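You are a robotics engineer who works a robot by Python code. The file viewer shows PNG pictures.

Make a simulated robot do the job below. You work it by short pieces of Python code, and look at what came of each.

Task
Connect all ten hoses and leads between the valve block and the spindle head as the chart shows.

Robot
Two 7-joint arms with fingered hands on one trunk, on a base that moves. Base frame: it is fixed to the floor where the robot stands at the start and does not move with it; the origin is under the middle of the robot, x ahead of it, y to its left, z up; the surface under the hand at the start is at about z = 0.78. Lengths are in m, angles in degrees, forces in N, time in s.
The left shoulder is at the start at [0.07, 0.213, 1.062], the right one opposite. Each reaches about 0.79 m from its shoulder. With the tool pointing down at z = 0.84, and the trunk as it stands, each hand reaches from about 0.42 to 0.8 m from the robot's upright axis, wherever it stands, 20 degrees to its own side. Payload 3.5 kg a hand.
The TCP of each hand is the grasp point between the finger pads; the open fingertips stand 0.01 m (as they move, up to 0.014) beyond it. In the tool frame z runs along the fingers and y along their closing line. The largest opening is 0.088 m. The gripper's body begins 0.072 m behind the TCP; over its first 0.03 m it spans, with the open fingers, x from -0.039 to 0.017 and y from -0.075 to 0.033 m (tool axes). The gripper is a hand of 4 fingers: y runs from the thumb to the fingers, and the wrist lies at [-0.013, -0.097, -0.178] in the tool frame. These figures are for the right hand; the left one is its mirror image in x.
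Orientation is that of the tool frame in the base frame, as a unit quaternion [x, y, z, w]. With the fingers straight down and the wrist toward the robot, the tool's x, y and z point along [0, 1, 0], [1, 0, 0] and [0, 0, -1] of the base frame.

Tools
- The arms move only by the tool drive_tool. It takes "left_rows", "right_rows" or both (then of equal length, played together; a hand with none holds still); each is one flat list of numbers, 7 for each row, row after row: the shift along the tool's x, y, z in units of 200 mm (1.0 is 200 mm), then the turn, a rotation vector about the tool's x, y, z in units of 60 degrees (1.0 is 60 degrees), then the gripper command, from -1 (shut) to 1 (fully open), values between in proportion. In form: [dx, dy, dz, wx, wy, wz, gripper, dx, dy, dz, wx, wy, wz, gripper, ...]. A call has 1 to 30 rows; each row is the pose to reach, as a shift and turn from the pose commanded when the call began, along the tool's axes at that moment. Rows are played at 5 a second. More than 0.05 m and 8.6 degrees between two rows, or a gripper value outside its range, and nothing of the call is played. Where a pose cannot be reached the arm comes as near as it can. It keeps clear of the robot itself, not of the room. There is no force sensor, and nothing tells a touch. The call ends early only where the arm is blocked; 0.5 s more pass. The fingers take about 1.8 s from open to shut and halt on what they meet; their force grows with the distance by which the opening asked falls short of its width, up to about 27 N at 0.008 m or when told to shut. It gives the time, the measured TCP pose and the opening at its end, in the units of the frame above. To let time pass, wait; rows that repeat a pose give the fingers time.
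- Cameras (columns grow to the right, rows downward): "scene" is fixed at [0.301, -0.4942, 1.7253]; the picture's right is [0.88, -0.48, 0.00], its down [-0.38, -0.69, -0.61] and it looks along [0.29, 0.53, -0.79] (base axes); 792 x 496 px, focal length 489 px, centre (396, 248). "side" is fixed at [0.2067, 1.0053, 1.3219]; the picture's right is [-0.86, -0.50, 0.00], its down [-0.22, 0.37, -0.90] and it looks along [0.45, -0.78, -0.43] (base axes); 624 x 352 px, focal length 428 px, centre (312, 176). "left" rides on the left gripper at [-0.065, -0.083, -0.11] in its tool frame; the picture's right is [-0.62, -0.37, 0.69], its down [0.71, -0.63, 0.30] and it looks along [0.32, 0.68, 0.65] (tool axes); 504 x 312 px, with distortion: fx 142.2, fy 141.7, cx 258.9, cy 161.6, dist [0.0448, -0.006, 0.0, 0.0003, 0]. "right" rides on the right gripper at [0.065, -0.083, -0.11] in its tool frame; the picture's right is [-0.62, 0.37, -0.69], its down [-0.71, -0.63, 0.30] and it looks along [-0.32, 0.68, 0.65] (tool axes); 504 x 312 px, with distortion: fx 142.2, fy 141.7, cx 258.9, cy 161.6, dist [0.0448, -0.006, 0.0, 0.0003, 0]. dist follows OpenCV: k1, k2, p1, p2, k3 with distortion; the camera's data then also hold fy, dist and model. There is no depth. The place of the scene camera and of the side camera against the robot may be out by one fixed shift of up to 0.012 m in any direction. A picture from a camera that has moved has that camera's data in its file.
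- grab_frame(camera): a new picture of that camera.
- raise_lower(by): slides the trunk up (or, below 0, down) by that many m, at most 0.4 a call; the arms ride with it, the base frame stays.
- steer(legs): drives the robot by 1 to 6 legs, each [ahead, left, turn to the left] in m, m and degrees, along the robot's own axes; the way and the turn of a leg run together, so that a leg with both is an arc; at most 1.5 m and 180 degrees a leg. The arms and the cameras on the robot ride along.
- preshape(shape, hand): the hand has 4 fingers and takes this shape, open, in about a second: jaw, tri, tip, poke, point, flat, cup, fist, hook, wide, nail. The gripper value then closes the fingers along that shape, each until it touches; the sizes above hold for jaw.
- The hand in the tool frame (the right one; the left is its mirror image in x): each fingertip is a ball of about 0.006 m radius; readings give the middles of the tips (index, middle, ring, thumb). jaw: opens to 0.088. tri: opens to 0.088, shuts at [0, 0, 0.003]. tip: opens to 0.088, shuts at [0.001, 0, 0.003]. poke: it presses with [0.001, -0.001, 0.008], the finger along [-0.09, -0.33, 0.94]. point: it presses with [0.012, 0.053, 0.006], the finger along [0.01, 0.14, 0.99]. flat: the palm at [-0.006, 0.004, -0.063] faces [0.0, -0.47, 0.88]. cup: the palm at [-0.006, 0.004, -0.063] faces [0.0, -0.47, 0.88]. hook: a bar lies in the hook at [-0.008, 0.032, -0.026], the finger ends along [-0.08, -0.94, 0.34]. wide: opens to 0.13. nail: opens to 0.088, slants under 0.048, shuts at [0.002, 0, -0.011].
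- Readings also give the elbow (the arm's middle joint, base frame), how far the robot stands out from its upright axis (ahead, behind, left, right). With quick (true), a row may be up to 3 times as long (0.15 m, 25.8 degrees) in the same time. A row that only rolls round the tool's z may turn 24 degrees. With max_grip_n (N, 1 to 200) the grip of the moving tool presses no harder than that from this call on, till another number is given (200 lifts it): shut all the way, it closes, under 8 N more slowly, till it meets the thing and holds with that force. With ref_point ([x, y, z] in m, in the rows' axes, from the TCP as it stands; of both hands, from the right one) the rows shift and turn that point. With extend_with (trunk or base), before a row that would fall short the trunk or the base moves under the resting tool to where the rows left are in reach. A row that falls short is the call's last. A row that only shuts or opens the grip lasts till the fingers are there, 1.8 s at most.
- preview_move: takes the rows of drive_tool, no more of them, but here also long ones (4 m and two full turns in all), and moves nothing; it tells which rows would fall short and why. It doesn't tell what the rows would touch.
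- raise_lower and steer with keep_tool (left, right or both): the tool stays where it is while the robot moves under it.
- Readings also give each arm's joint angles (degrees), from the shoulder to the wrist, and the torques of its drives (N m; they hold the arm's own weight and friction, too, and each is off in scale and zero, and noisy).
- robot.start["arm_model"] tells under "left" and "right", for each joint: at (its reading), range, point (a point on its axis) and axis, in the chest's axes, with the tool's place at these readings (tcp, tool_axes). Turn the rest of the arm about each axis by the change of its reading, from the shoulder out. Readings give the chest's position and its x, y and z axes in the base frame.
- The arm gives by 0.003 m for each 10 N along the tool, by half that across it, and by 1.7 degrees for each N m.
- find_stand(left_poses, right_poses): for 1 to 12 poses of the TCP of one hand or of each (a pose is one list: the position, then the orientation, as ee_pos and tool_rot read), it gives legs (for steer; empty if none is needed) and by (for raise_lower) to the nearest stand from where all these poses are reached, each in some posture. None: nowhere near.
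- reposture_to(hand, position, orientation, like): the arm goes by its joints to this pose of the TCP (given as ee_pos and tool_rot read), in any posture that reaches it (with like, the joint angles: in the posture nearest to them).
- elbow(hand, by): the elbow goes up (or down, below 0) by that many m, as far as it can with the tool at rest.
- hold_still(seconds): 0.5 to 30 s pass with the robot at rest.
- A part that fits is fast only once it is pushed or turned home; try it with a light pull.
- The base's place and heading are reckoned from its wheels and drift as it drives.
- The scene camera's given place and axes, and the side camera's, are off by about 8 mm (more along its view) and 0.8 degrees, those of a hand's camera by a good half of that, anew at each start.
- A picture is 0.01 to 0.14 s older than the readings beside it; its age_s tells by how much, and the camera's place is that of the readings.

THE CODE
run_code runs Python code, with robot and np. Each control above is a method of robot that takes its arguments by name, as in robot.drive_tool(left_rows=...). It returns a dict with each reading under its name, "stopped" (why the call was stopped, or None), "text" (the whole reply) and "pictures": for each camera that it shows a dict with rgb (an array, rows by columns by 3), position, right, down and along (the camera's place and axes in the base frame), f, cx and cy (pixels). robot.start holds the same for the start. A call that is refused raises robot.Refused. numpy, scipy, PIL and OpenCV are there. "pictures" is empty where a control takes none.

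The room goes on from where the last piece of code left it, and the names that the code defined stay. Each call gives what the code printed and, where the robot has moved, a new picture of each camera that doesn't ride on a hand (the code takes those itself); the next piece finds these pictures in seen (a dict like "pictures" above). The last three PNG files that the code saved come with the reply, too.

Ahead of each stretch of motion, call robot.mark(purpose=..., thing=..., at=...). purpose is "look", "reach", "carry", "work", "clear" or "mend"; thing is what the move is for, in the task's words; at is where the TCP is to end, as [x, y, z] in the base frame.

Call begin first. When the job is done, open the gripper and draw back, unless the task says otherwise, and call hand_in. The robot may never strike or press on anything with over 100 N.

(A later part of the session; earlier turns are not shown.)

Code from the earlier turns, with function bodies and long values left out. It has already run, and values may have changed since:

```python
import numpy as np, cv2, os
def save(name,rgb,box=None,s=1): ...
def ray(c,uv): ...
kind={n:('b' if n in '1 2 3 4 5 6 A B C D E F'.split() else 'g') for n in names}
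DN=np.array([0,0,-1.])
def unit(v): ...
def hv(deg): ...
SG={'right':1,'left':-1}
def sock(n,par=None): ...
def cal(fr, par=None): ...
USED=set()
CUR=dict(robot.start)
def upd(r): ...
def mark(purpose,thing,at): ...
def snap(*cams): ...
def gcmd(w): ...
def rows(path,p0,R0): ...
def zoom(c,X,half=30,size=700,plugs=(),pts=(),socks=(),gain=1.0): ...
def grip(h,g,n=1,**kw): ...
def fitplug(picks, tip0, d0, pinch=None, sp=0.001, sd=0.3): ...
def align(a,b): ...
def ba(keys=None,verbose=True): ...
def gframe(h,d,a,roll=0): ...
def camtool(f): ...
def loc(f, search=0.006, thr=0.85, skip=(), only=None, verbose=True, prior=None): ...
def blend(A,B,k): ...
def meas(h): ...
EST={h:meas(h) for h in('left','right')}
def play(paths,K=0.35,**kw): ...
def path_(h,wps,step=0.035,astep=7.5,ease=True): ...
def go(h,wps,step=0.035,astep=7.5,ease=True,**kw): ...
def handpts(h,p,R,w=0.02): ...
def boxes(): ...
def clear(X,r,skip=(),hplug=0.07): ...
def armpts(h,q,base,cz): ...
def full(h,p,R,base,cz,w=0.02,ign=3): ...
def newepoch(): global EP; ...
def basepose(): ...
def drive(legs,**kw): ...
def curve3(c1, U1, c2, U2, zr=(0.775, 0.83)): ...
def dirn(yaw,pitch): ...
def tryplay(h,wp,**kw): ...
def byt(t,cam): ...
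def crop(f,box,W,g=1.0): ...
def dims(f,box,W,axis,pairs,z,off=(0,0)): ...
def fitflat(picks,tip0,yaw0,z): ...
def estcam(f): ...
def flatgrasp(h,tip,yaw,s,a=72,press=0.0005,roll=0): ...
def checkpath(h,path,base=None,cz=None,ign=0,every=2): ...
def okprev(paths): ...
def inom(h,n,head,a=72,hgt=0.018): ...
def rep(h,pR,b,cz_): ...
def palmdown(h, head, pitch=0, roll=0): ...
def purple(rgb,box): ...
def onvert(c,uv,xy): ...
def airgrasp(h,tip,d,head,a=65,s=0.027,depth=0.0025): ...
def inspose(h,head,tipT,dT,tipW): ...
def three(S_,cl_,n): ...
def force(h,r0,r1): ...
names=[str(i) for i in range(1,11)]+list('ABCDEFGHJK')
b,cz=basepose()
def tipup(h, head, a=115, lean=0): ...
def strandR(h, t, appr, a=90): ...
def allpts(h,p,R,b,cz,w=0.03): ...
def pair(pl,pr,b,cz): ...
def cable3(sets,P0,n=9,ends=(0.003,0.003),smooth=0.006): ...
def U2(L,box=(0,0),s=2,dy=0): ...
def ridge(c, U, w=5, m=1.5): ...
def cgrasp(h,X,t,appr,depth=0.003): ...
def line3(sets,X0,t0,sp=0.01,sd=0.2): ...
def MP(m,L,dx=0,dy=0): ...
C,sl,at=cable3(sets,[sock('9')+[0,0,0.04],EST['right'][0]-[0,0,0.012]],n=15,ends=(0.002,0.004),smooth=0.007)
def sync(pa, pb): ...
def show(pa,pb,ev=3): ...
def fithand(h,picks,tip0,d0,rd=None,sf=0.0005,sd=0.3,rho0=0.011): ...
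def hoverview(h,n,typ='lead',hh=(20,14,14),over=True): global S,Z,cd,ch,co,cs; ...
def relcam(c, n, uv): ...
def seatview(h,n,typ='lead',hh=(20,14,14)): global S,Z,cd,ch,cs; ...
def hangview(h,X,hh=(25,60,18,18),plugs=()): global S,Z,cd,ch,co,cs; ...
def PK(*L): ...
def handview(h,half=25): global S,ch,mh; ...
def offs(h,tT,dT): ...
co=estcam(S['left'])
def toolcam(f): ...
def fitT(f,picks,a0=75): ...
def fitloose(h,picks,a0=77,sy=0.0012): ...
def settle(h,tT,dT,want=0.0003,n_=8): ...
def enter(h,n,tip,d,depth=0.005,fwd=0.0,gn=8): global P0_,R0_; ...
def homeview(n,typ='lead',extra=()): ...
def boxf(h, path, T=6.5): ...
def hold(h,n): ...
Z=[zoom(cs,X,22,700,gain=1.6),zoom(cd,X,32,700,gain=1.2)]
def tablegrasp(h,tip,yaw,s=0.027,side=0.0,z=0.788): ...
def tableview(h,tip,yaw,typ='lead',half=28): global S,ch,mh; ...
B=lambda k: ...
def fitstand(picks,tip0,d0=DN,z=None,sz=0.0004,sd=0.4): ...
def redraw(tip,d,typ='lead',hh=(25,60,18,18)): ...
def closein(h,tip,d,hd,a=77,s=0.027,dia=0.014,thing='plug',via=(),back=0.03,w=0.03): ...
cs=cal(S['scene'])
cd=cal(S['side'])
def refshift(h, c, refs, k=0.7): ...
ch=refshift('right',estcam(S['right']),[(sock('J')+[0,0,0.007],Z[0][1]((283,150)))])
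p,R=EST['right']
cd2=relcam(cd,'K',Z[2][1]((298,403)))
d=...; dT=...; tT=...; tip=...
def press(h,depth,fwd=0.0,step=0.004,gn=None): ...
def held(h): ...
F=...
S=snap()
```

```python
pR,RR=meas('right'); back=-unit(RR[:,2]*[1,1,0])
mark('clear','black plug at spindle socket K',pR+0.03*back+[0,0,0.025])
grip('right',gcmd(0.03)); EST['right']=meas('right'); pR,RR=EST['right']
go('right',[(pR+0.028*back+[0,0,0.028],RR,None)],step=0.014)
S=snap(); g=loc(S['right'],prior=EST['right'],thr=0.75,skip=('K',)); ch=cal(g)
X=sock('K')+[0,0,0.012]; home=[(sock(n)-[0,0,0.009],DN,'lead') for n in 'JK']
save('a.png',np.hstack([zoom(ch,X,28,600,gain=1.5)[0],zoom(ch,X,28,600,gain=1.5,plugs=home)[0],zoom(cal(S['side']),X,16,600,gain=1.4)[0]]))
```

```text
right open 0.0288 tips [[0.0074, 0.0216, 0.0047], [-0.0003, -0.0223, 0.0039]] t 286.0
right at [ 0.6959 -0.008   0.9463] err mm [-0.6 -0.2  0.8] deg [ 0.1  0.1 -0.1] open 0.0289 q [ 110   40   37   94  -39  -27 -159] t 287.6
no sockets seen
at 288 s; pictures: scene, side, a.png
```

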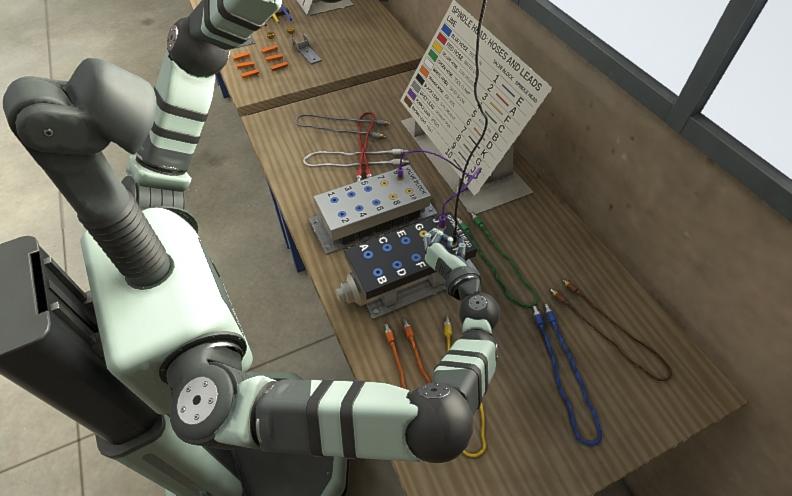

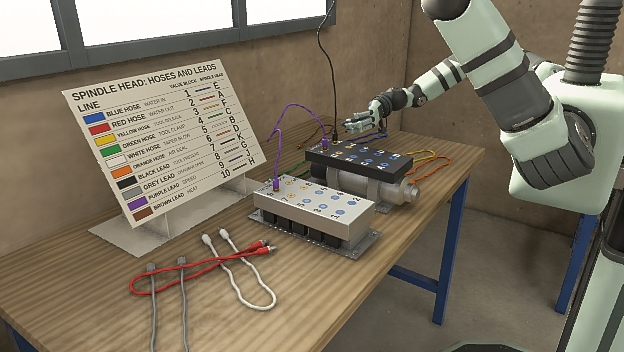

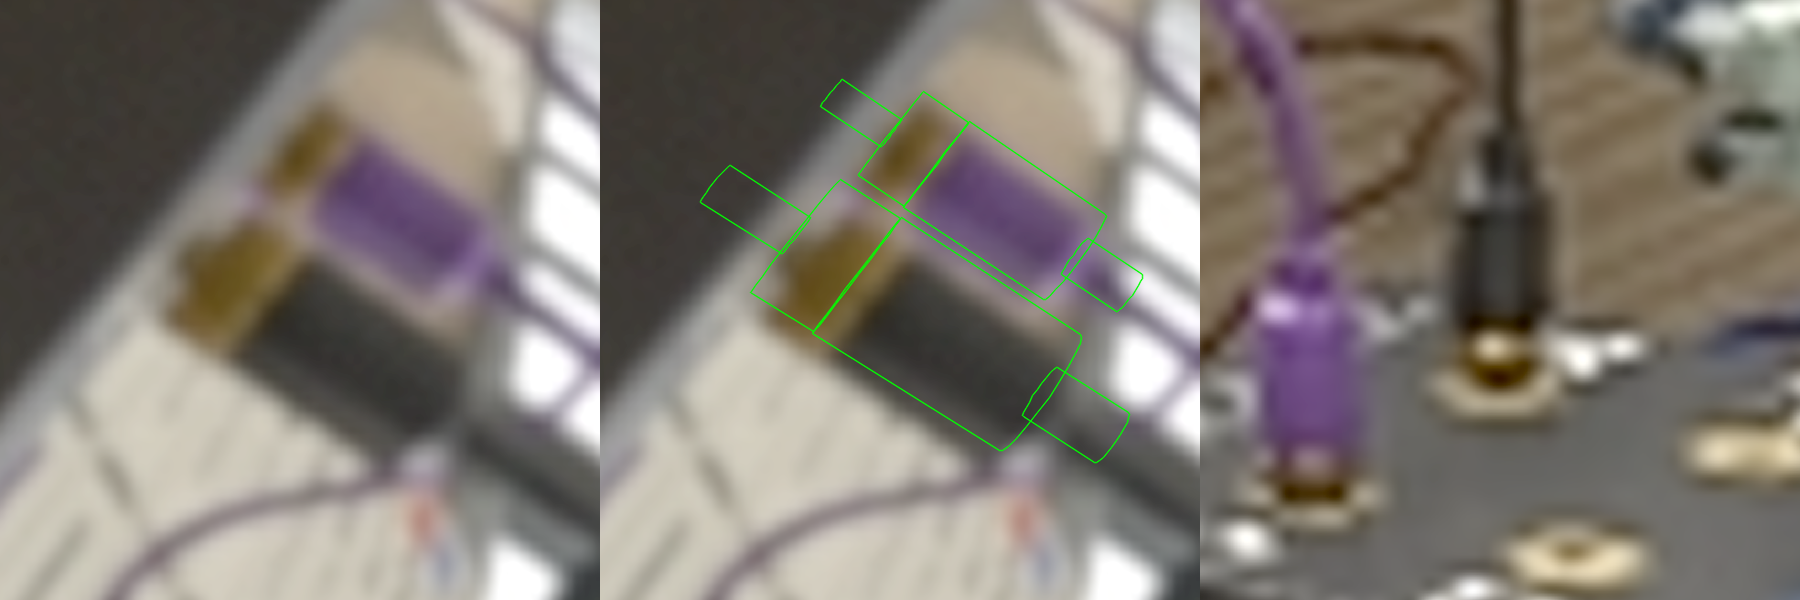

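```python
c_=estcam(S['right'])
# the seated purple plug and the black one give the hand's offset across the line of sight
ch=refshift('right',c_,[(sock('J')+[0,0,0.018],zoom(c_,X,28,600)[1]((403,221)))],k=0.7)
tip=sock('K')-[0,0,0.0063]
pg,Rg=airgrasp('right',tip,DN,40,75,0.0285,0.001)
mark('mend','black plug at spindle socket K, to press it home',pg)
go('right',[(pg-0.012*hv(40)+[0,0,0.004],Rg,None),(pg,Rg,gcmd(0.022))],step=0.012,K=0)
R0_=dict(CUR); grip('right',-1,n=2,max_grip_n=16); print(CUR['right_fingertips'],force('right',R0_,CUR)[0])
P0_=pg+[0,0,0.0063]
F,dep=press('right',0.014)
handview('right')
```

```text
ref shift mm [-1.3  0.5 -0.5]
right at [0.718  0.0094 0.92  ] err mm [ 1.  -0.4  0.6] deg [0.3 0.  0.1] open 0.0224 q [ 108   34   39   88  -36  -27 -159] t 289.1
right open 0.0093 tips [[0.0061, 0.0102, 0.0024], [0.0003, -0.0107, 0.002]] t 290.9
[[0.0061, 0.0102, 0.0024], [-0.007, 0.0103, 0.0037], [-0.0211, -0.0058, -0.0512], [0.0003, -0.0107, 0.002]] [-1.1 -1.1  0.5]
cmd 14 force [ 0.1 -1.2 -9.1] depth [-0.4 -1.   7.6] open 0.0095 [[7.6, 8.7, 3.3], [-7.9, 9.8, 2.9], [-2.2, -10.5, 2.7]] t 291.7
at 292 s; pictures: scene, side, a.png
```

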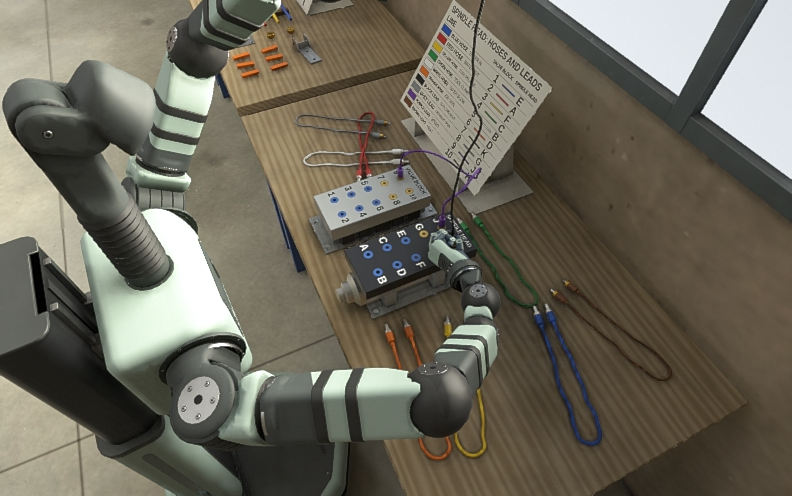

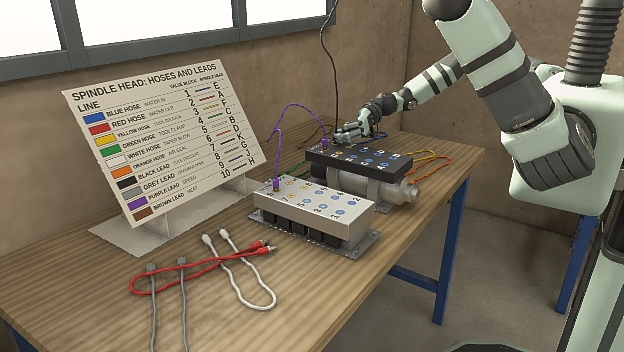

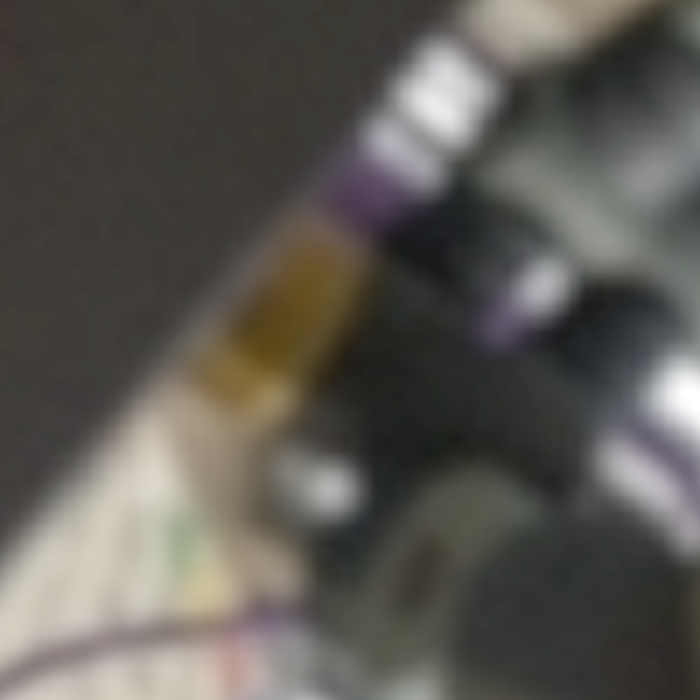

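```python
P0_=P0_+[0,0.001,0]
F,dep=press('right',0.0215,gn=19)
S=snap(); homeview('K')
```

```text
cmd 22 force [  0.7  -0.8 -14.4] depth [-0.8  0.4 11.3] open 0.0089 [[6.1, 10.1, 2.9], [-9.3, 9.6, 3.2], [-3.5, -11.4, 2.6]] t 292.5
at 293 s; pictures: scene, side, a.png
```

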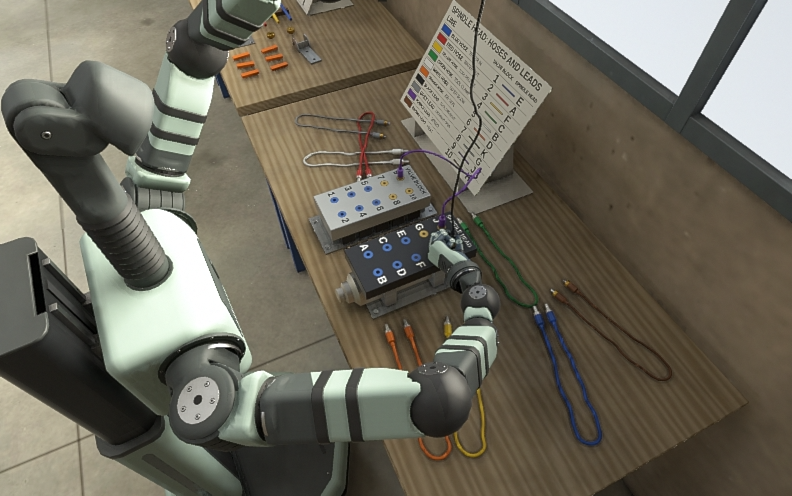

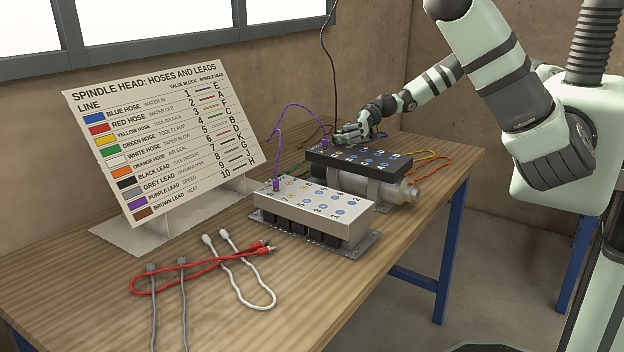

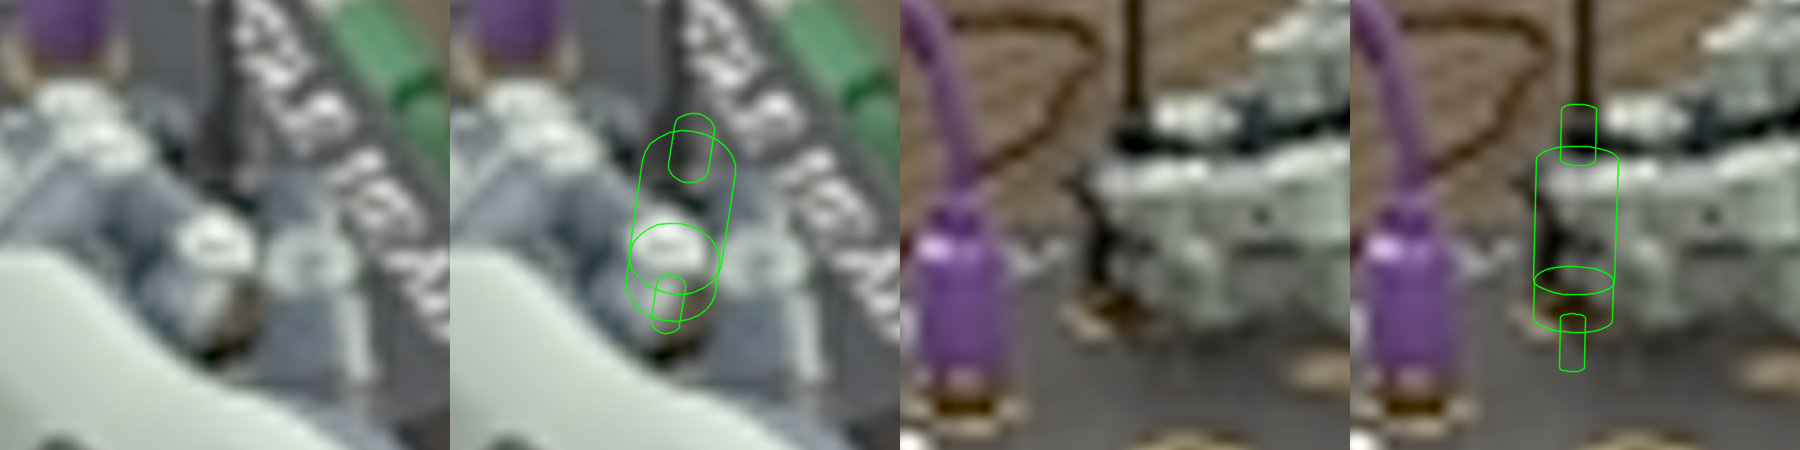

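```python
F,dep=press('right',0.024)
F,dep=press('right',0.006,step=0.006)
S=snap(); homeview('K')
```

```text
cmd 24 force [  0.2   0.1 -17.7] depth [-0.4  0.2 12.2] open 0.0089 [[6.1, 10.1, 2.9], [-9.3, 9.6, 3.2], [-4.2, -10.9, 1.9]] t 293.1
cmd 6 force [-2.1 -1.2  2.6] depth [-1.4  1.7  5.4] open 0.0086 [[6.9, 9.5, 2.9], [-8.7, 7.6, 1.8], [1.3, -10.9, 2.2]] t 294.1
at 294 s; pictures: scene, side, a.png
```

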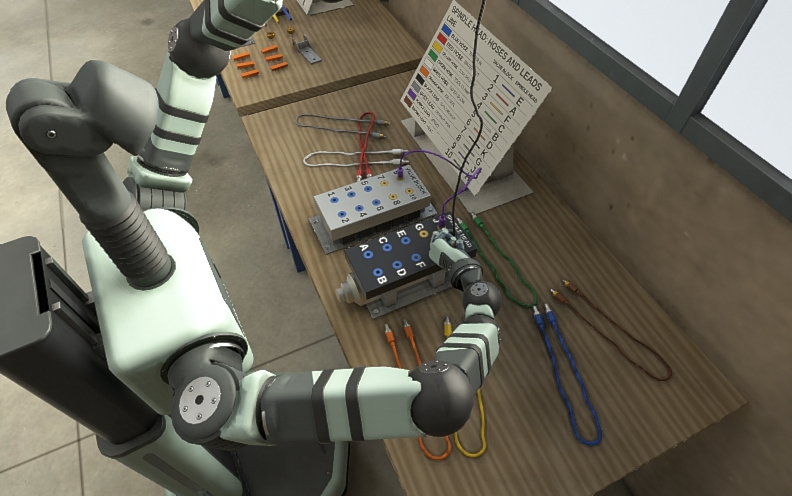

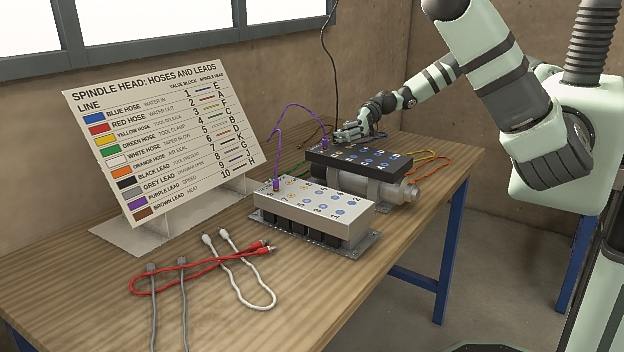

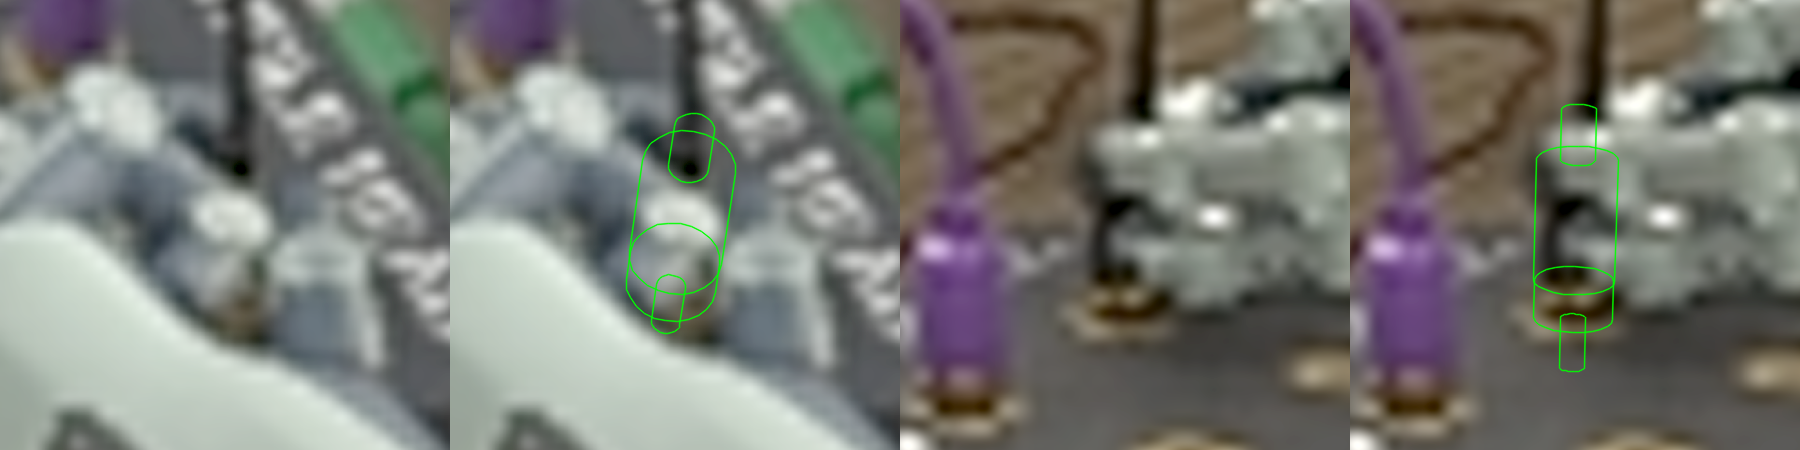

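```python
def release(h,n,typ='lead',refs=(),w=0.03,up=0.028,out=0.028):
    global S,ch,mh
    p,R=meas(h); back=-unit(R[:,2]*[1,1,0]); mark('clear','plug in socket '+n,p+out*back+[0,0,up])
    grip(h,gcmd(w)); EST[h]=blend(EST[h],meas(h),0.6); p,R=EST[h]
    go(h,[(p+out*back+[0,0,up],R,None)],step=0.014); seatcheck(h,n,typ,refs)
TYP={n:('lead' if kind[n]=='g' else 'hose') for n in names}; PIN={'lead':0.009,'hose':0.015}
def seatcheck(h,n,typ=None,refs=()):
    global S,ch,mh
    S=snap(); ch=cal(loc(S[h],prior=EST[h],thr=0.75,skip=(n,))); X=sock(n)+[0,0,0.012]; home=[(sock(k)-[0,0,PIN[TYP[k]]],DN,TYP[k]) for k in [n]+list(refs)]
    im,mh=zoom(ch,X,28,500,gain=1.5)
    save('a.png',np.hstack([im,zoom(ch,X,28,500,gain=1.5,plugs=home)[0],zoom(cal(S['side']),X,16,500,gain=1.4)[0]]))
release('right','K',refs='J')
```

```text
right open 0.0293 tips [[0.0067, 0.0214, 0.0037], [-0.0002, -0.0223, 0.0022]] t 295.7
right at [ 0.6959 -0.0069  0.9476] err mm [ 0.2  0.9 -0.2] deg [0.  0.1 0.1] open 0.0296 q [ 116   39   35   96  -34  -27 -159] t 297.2
no sockets seen
at 297 s; pictures: scene, side, a.png
```

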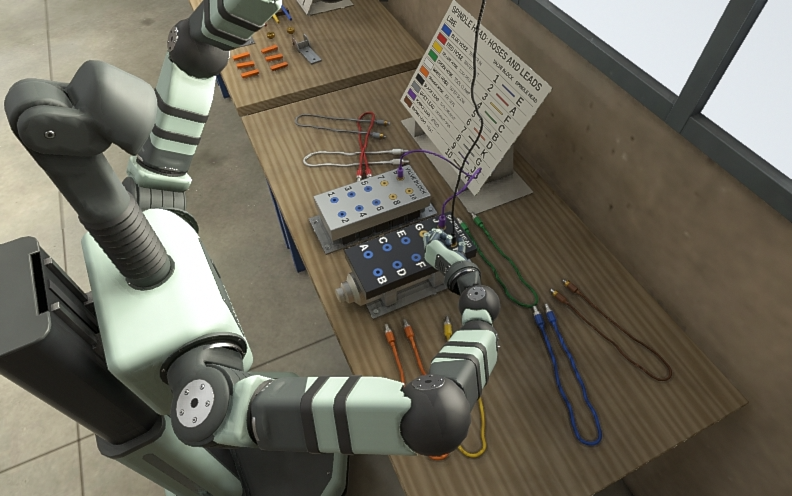

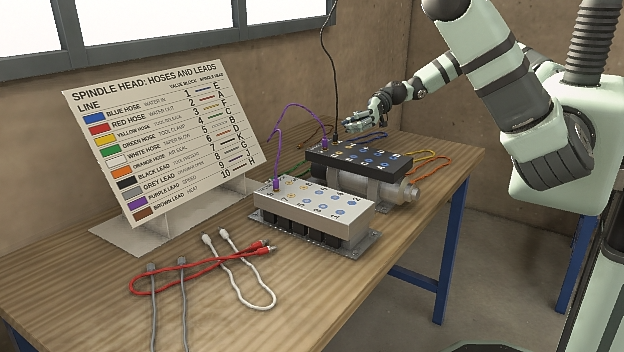

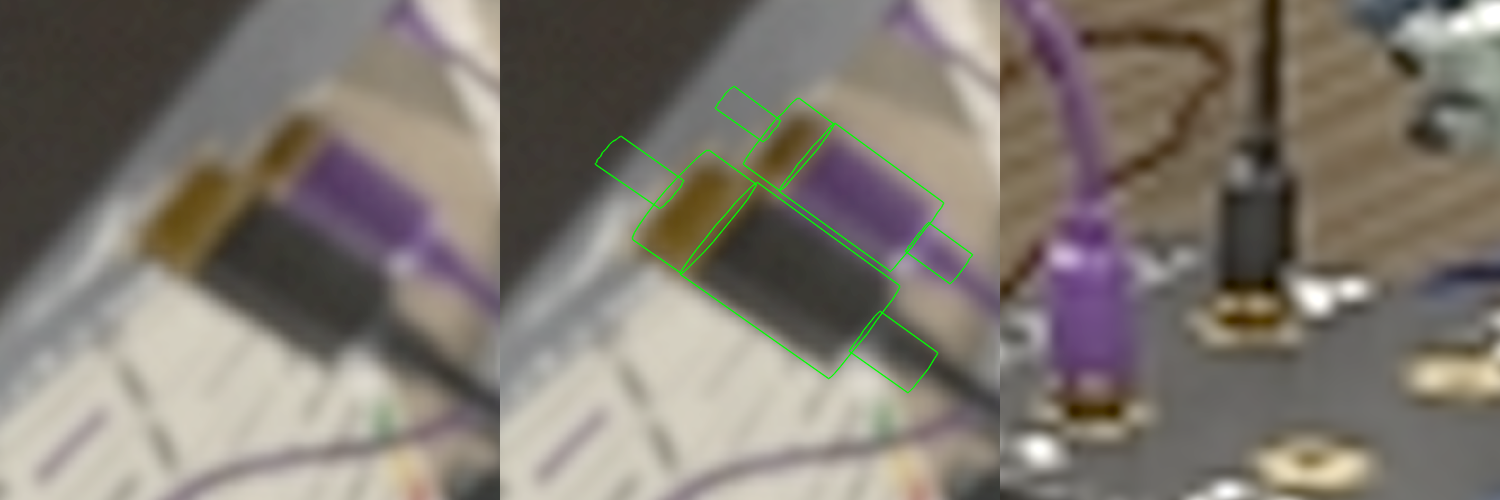

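```python
USED.add('K')
def present(A,n1,pA,l2=0.17,hdA=60,back=0.075,via=None):
    # A holds the free plug tip-up at pA; the other hand comes to the lead
    B='left' if A=='right' else 'right'; sB=SG[B]; bo=sock(n1)+[0,0,0.04]; u=unit(pA-bo); t=unit(u+[0,0,0.2])
    X=pA-l2*unit(u+[0,0,0.35]); Rg=strandR(B,t,dirn(55*sB,-33)); pre=X-back*Rg[:,2]
    pB,RB=EST[B]; bk=-unit(RB[:,2]*[1,1,0]); mid=via if via is not None else 0.5*(pB+pre)+[-0.035,-0.05*sB,0.035]
    pb=path_(B,[(pB+0.02*bk+[0,0,0.035],RB,None),(mid,palmdown(B,48*sB,-25,0),None),(pre,Rg,gcmd(0.045))],astep=8.2)
    p,R=EST[A]; pm=0.5*(p+pA); pm=bo+unit(pm-bo)*0.5*(np.linalg.norm(p-bo)+np.linalg.norm(pA-bo))
    pa=boxf(A,path_(A,[(pm,None,None),(pA,tipup(A,-hdA*sB,92),None)],step=0.03,ease=False),4)
    pa=hold(A,2)+pa
    checkpath(B,pb,ign=0); checkpath(A,pa); P={A:pa,B:pb}; show(P['left'],P['right'],5)
    return P,X,pre
P,X,pre=present('left','K',np.array([0.70,0.35,1.28]))
if okprev(P):
    mark('reach','black lead, near its free end',pre); play(P)
```

```text
right rows 22 min margin 16 ikerr 0.000 closest 0.027 ('mid', 'K', 0)
left rows 18 min margin 28 ikerr 0.000 closest 0.208 ('ringA', 'chart', 17)
0 [0.715 0.013 1.445] [ 0.691 -0.012  0.959] d 0.487 L m26 e0.000 R m22 e0.000 gap 0.407 flange/knR
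5 [0.711 0.085 1.432] [ 0.661 -0.009  1.037] d 0.409 L m27 e0.000 R m35 e0.000 gap 0.343 ringB/knR
10 [0.705 0.224 1.381] [0.649 0.029 1.079] d 0.364 L m31 e0.000 R m23 e0.000 gap 0.302 th/idx2
15 [0.701 0.334 1.296] [0.651 0.089 1.127] d 0.302 L m37 e0.000 R m20 e0.000 gap 0.252 th/idx1
20 [0.7  0.35 1.28] [0.667 0.194 1.174] d 0.192 L m38 e0.000 R m24 e0.000 gap 0.158 th/idx
21 [0.7  0.35 1.28] [0.669 0.203 1.178] d 0.182 L m38 e0.000 R m22 e0.000 gap 0.149 th/idx
left at [0.7002 0.3507 1.2786] err mm [ 0.2  0.7 -1.4] deg [-0.2  0.  -0.3] open 0.004 q [132  73  86  94  36  -7  13] t 302.8
right at [0.6697 0.2032 1.1772] err mm [ 0.4 -0.1 -0.3] deg [-0.2  0.1  0.1] open 0.0441 q [128   1  93  88  66  34  31] t 302.8
at 303 s; pictures: scene, side
```

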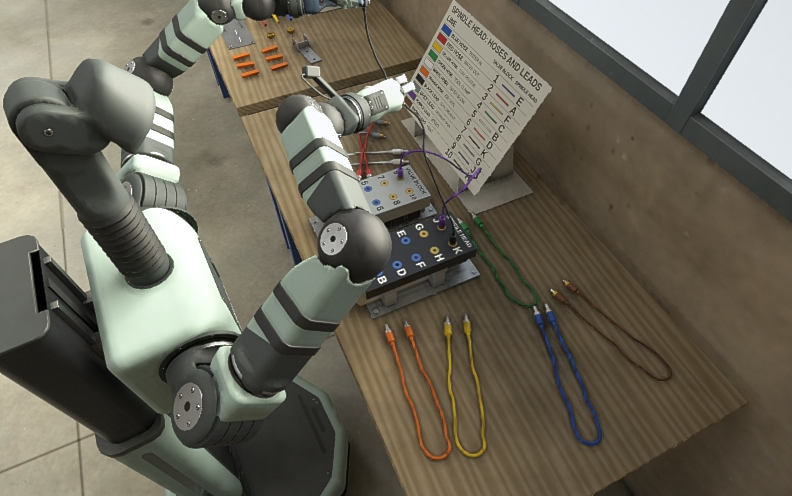

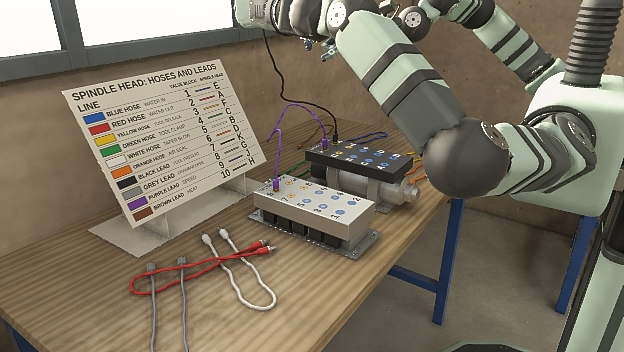

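```python
def cableview(B,X,hh=(90,70,60,70)):
    global S,ch,cs,cd,co,Z
    S=snap(); o='left' if B=='right' else 'right'; ch=estcam(S[B]); co=estcam(S[o]); cs=cal(S['scene']); cd=cal(S['side'])
    Z=[zoom(c,X,k,450,gain=1.4,pts=[X]) for c,k in zip((ch,co,cs,cd),hh)]; save('a.png',np.hstack([z[0] for z in Z]))
cableview('right',X)
```

```text
at 303 s; pictures: a.png
```

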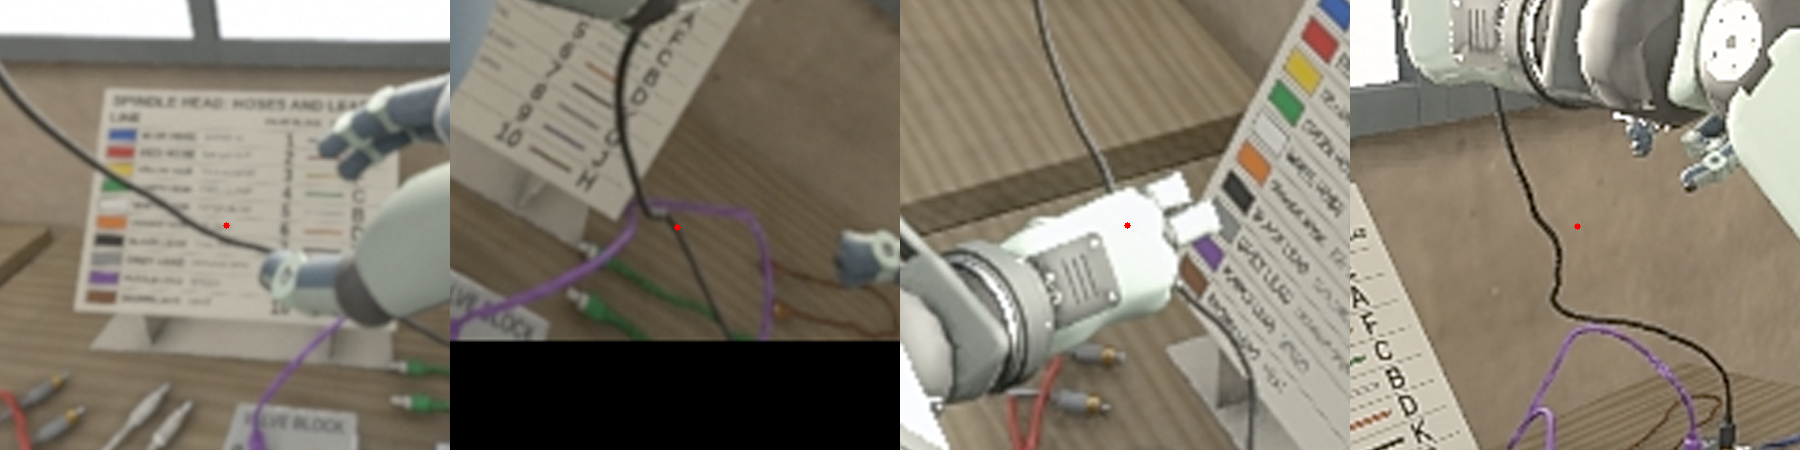

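```python
def CS(i,L,w=3,sg=0.6):
    c=(ch,co,cs,cd)[i]; U=[Z[i][1]((x-450*i,y)) for x,y in L]; return (c,ridge(c,U,w) if w else U,sg)
def fitc(sets,n1,A,B,ls=(-0.13,-0.15,-0.17,-0.19),n=15,hb=0.04):
    global C,sl,at
    C,sl,at=cable3(sets,[sock(n1)+[0,0,hb],EST[A][0]-[0,0,0.02]],n=n,ends=(0.002,0.005),smooth=0.007); p,R=EST[B]; print('length',sl[-1])
    for l in ls: X_,t_,e_=at(l); print(l,X_.round(4),t_.round(2),'tool',(R.T@(X_-p)*1000).round(1),(R.T@t_).round(2),'sd',(R.T@e_*1000).round(1))
    X=at(ls[2])[0]; save('a.png',np.hstack([zoom(c,X,k,450,gain=1.4,pts=C[::8])[0] for c,k in zip((ch,co,cs,cd),(90,70,60,70))]))
fitc([CS(0,[(15,88),(55,130),(100,165),(150,198),(190,222),(225,240),(252,247)],4),CS(1,[(630,50),(620,100),(628,160),(643,205),(680,240),(705,290)],0,0.8),
      CS(2,[(1041,20),(1055,70),(1080,125),(1105,175)],3),CS(2,[(1190,295),(1230,335),(1248,375),(1250,430)],0,0.7),CS(3,[(1500,110),(1512,155),(1533,205),(1555,245),(1557,290),(1575,317),(1630,322),(1690,345),(1725,385)],3)],'K','left','right')
```

```text
cable res [-1.1  0.3 -0.3  0.3  0.8  0.3 -0.2  0.5 -0.6 -0.3 -0.6 -0.1 -0.4  2.   0.4  0.9 -1.7  0.4 -0.6 -0.3  0.8  0.3  0.9  0.1 -0.6  0.   0.8 -0.3 -0.  -0.3]
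length 0.5027549527308877
-0.13 [0.7104 0.2882 1.1466] [-0.05  0.7   0.71] tool [26.2 -4.5 95.6] [ 0.99 -0.07  0.1 ] sd [ 0.1 -0.4 -1. ]
-0.15 [0.7118 0.2736 1.1319] [-0.14  0.69  0.71] tool [ 5.5 -2.7 93.7] [ 0.99 -0.15  0.05] sd [-0.  -0.4 -1.1]
-0.17 [0.7167 0.2611 1.1189] [-0.37  0.64  0.67] tool [-12.6   2.   94.1] [ 0.94 -0.34 -0.08] sd [-0.3 -0.3 -1.7]
-0.19 [0.7259 0.2485 1.1057] [-0.5   0.61  0.62] tool [-31.   10.5  96.5] [ 0.87 -0.47 -0.14] sd [-0.6 -0.2 -2.9]
at 303 s; pictures: a.png
```

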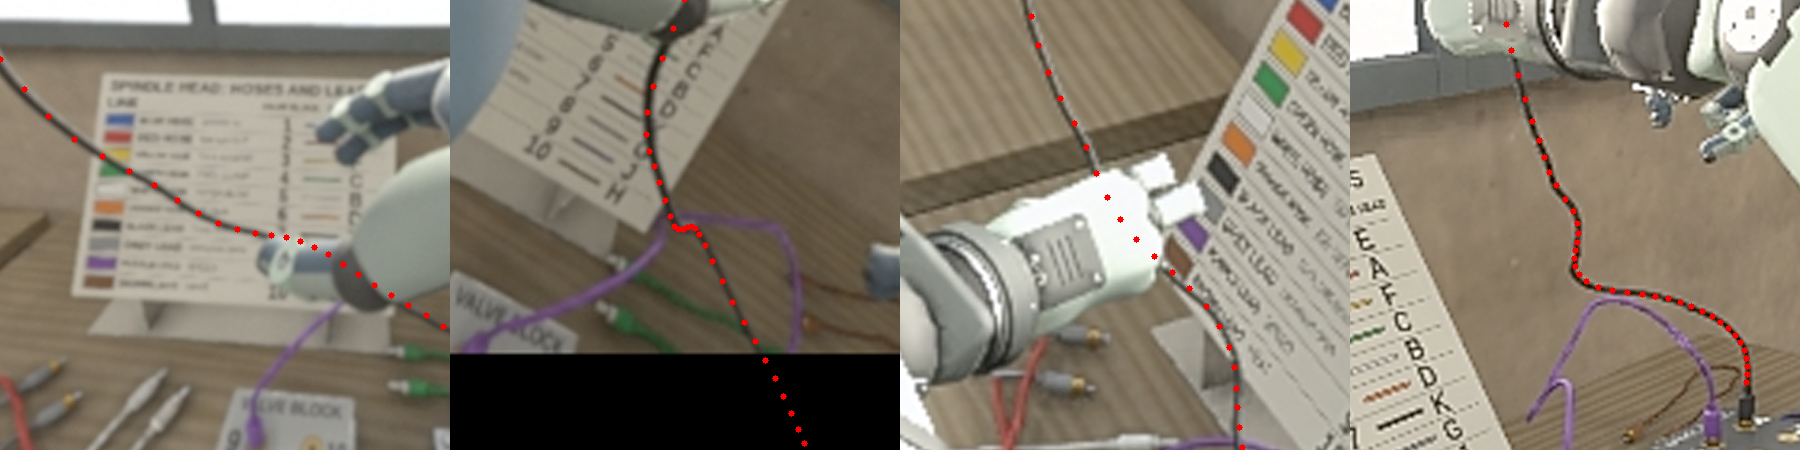

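```python
def takelead(B,l,thing,depth=0.0035,appr=None,gn=10):
    X=at(l)[0]; t=unit(at(l+0.012)[0]-at(l-0.012)[0]); pgr,Rg=cgrasp(B,X,t,dirn(55*SG[B],-33) if appr is None else appr,depth)
    mark('reach',thing,pgr); go(B,[(pgr-0.025*Rg[:,2],Rg,gcmd(0.036)),(pgr,Rg,gcmd(0.024))],step=0.022)
    grip(B,-1,n=1,max_grip_n=gn); f=snap('left','right'); o='left' if B=='right' else 'right'
    save('a.png',np.hstack([zoom(estcam(f[B]),X,45,450,gain=1.4)[0],zoom(estcam(f[o]),X,45,450,gain=1.4)[0]]))
takelead('right',-0.16,'black lead, near its free end')
```

```text
right at [0.7159 0.267  1.1238] err mm [ 1.7 -0.  -0.6] deg [-0.5 -0.2 -0.2] open 0.0257 q [122  -6  78  79  37  39   8] t 304.5
right open 0.0002 tips [[0.0086, 0.0028, 0.0038], [0.0004, -0.0079, 0.0036]] t 306.0
at 306 s; pictures: scene, side, a.png
```

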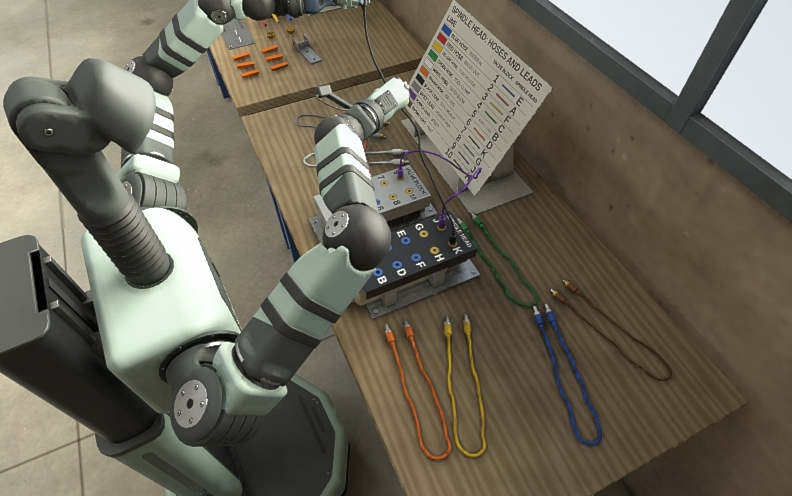

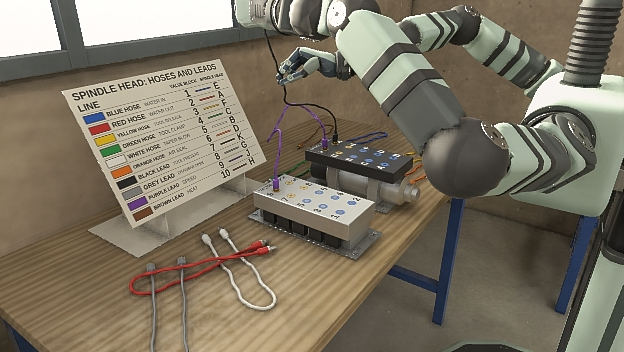

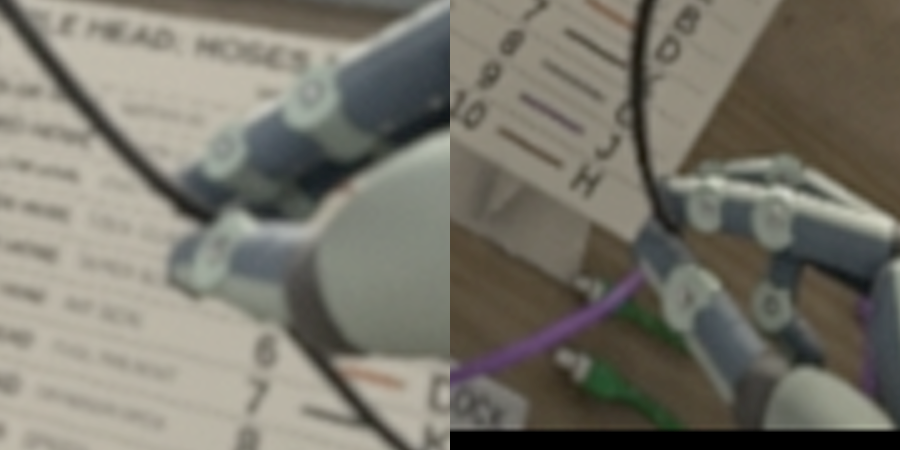

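```python
def turnover(B,pH,side=0.105):
    A='left' if B=='right' else 'right'; sB=SG[B]; RH=strandR(B,dirn(90*sB,-10),dirn(0,-42)); pA,RA=EST[A]
    end=pH+[-0.003,side*sB,-0.005]; mid=0.5*(pA+end); c=0.5*(EST[B][0]+pH); mid=c+unit(mid-c)*0.125
    P={B:path_(B,[(pH,RH,None)],step=0.02,astep=7.5),A:path_(A,[(mid,None,None),(end,None,None)],step=0.02)}
    P['left'],P['right']=sync(P['left'],P['right']); show(P['left'],P['right'],4); return P
pH=np.array([0.695,0.245,1.085]); P=turnover('right',pH)
if okprev(P):
    mark('carry','black lead, over valve socket 7',pH); play(P)
f=snap('left','right'); save('a.png',np.hstack([f['left']['rgb'],f['right']['rgb']]),s=1.6); print(CUR['right_fingertips'])
```

```text
0 [0.7   0.351 1.272] [0.714 0.266 1.123] d 0.172 L m39 e0.000 R m16 e0.000 gap 0.132 th/idx3
4 [0.696 0.353 1.199] [0.707 0.258 1.108] d 0.132 L m39 e0.000 R m8 e0.000 gap 0.088 th/idx3
8 [0.693 0.352 1.122] [0.699 0.249 1.093] d 0.107 L m33 e0.000 R m0 e0.024 gap 0.069 th/idx3
11 [0.692 0.35  1.08 ] [0.695 0.245 1.085] d 0.105 L m31 e0.000 R m0 e0.083 gap 0.063 flange/cam
right at [0.6955 0.2452 1.085 ] err mm [0.5 0.2 0. ] deg [-0. -0.  0.] open 0.0002 q [ 91 -20 108  71  23  92 -94] t 314.5
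left at [0.6927 0.3501 1.0799] err mm [ 0.7  0.1 -0.1] deg [-0.2 -0.1 -0.1] open 0.0033 q [114  88  70 113   4   1   1] t 314.5
[[0.0086, 0.0028, 0.0038], [-0.0095, 0.0026, 0.003], [-0.0213, -0.0043, -0.0548], [-0.0005, -0.0052, 0.0037]]
at 314 s; pictures: scene, side, a.png
```

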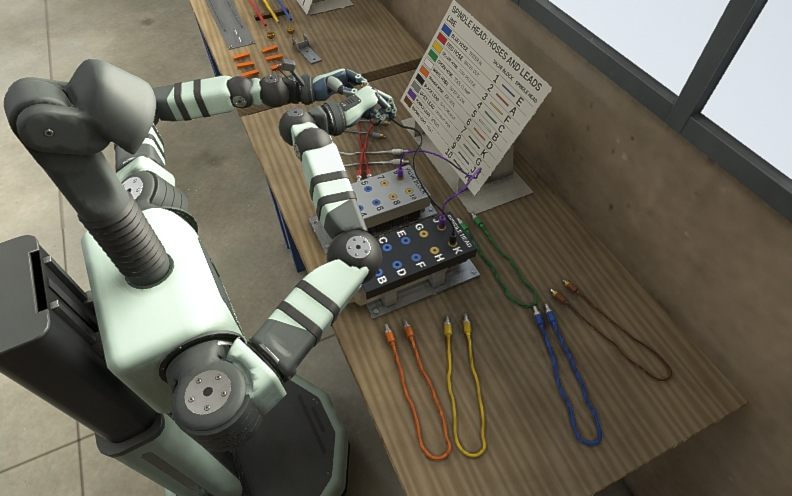

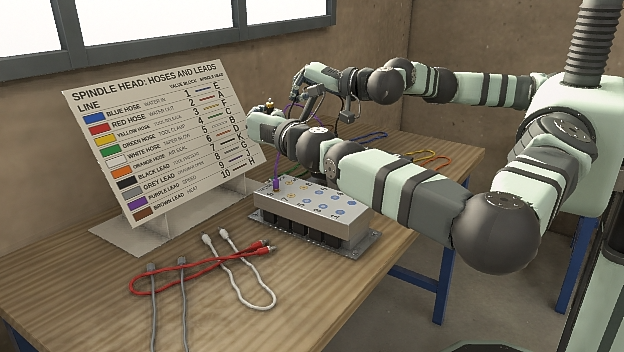

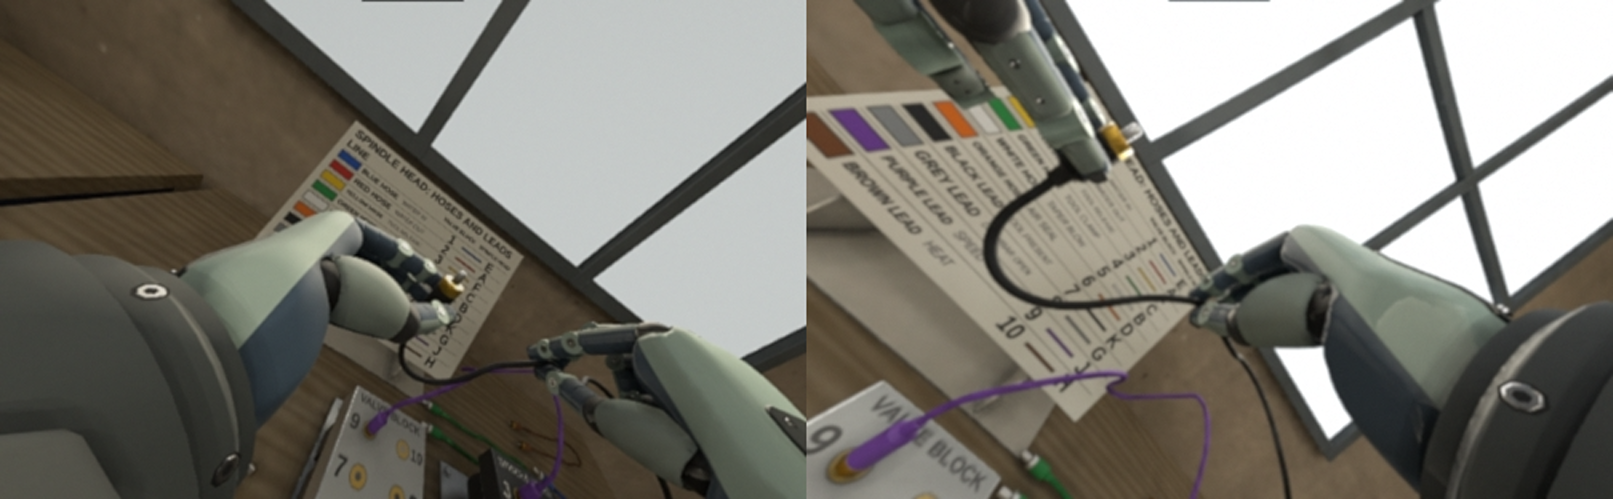

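```python
def letgo(A,n,hd,tipW,a=77,back=0.065,thing='free plug'):
    sA=SG[A]; p,R=EST[A]; pg,Rg=airgrasp(A,tipW,DN,hd,a); pre=pg-back*hv(hd)+[0,0,0.012]
    mid=0.5*(p+pre)-0.04*hv(hd)+[0,0,0.02]
    pa=path_(A,[(p-0.02*R[:,2],R,None),(mid,palmdown(A,0.5*(hd+60*sA),-15,0),None),(pre,Rg,gcmd(0.034))],step=0.03,astep=8.2)
    pa=[(x[0],x[1],gcmd(0.03)) for x in pa]; return pa,pre
pa,pre=letgo('left','7',-48,np.array([0.685,0.28,0.895])); checkpath('left',pa); show(pa,hold('right',1),4)
for hd in (-35,-48,-60): print(hd,rep('left',inom('left','7',hd,77,0.013),b,cz))
if okprev({'left':pa}):
    mark('reach','free black plug',pre); grip('left',gcmd(0.03)); play({'left':pa})
```

```text
left rows 25 min margin 16 ikerr 0.000 closest 0.059 ('idx', 'valve', 24)
0 [0.687 0.36  1.08 ] [0.695 0.245 1.085] d 0.116 L m32 e0.000 R m0 e0.083 gap 0.072 flange/cam
4 [0.661 0.368 1.073] [0.695 0.245 1.085] d 0.128 L m33 e0.000 R m0 e0.083 gap 0.067 cam/cam
8 [0.645 0.369 1.052] [0.695 0.245 1.085] d 0.137 L m41 e0.000 R m0 e0.083 gap 0.082 th1/cam
12 [0.64  0.369 1.027] [0.695 0.245 1.085] d 0.147 L m24 e0.000 R m0 e0.083 gap 0.068 idx2/cam
16 [0.64  0.362 0.999] [0.695 0.245 1.085] d 0.155 L m27 e0.000 R m0 e0.083 gap 0.057 idx2/cam
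20 [0.64  0.345 0.965] [0.695 0.245 1.085] d 0.165 L m32 e0.000 R m0 e0.083 gap 0.079 knR/cam
24 [0.64  0.328 0.935] [0.695 0.245 1.085] d 0.180 L m25 e0.000 R m0 e0.083 gap 0.091 knR/cam
-35 m16 0.017 th2/valve
-48 m23 0.018 th2/valve
-60 m16 0.017 th/9
left open 0.029 tips [[-0.0074, 0.0201, 0.0027], [0.0001, -0.0219, 0.0028]] t 316.0
left at [0.6413 0.3274 0.9336] err mm [ 0.8 -0.5 -1.1] deg [-0.2  0.2  0.2] open 0.0294 q [ 105   59   29   68  -77  -68 -133] t 322.2
at 323 s; pictures: scene, side
```

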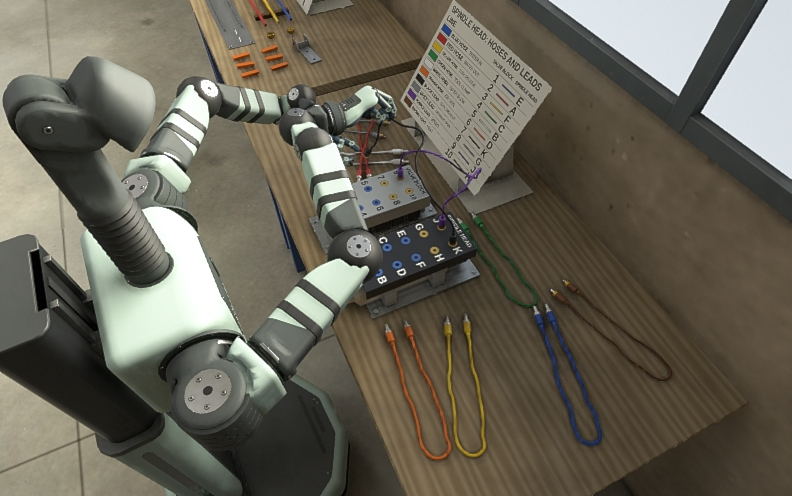

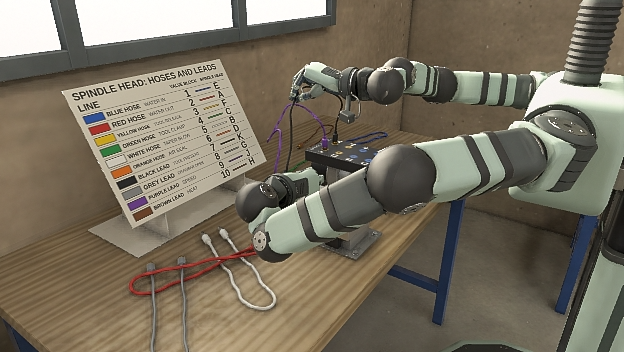

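```python
X=np.array([0.685,0.28,0.92]); hangview('left',X,hh=(40,70,30,30))
```

```text
loc left ['1', '3', '5', '7'] shift mm [-0.8  0.2  0. ] deg [ 0.    0.02 -0.01] rms px 0.07
at 326 s; pictures: a.png
```

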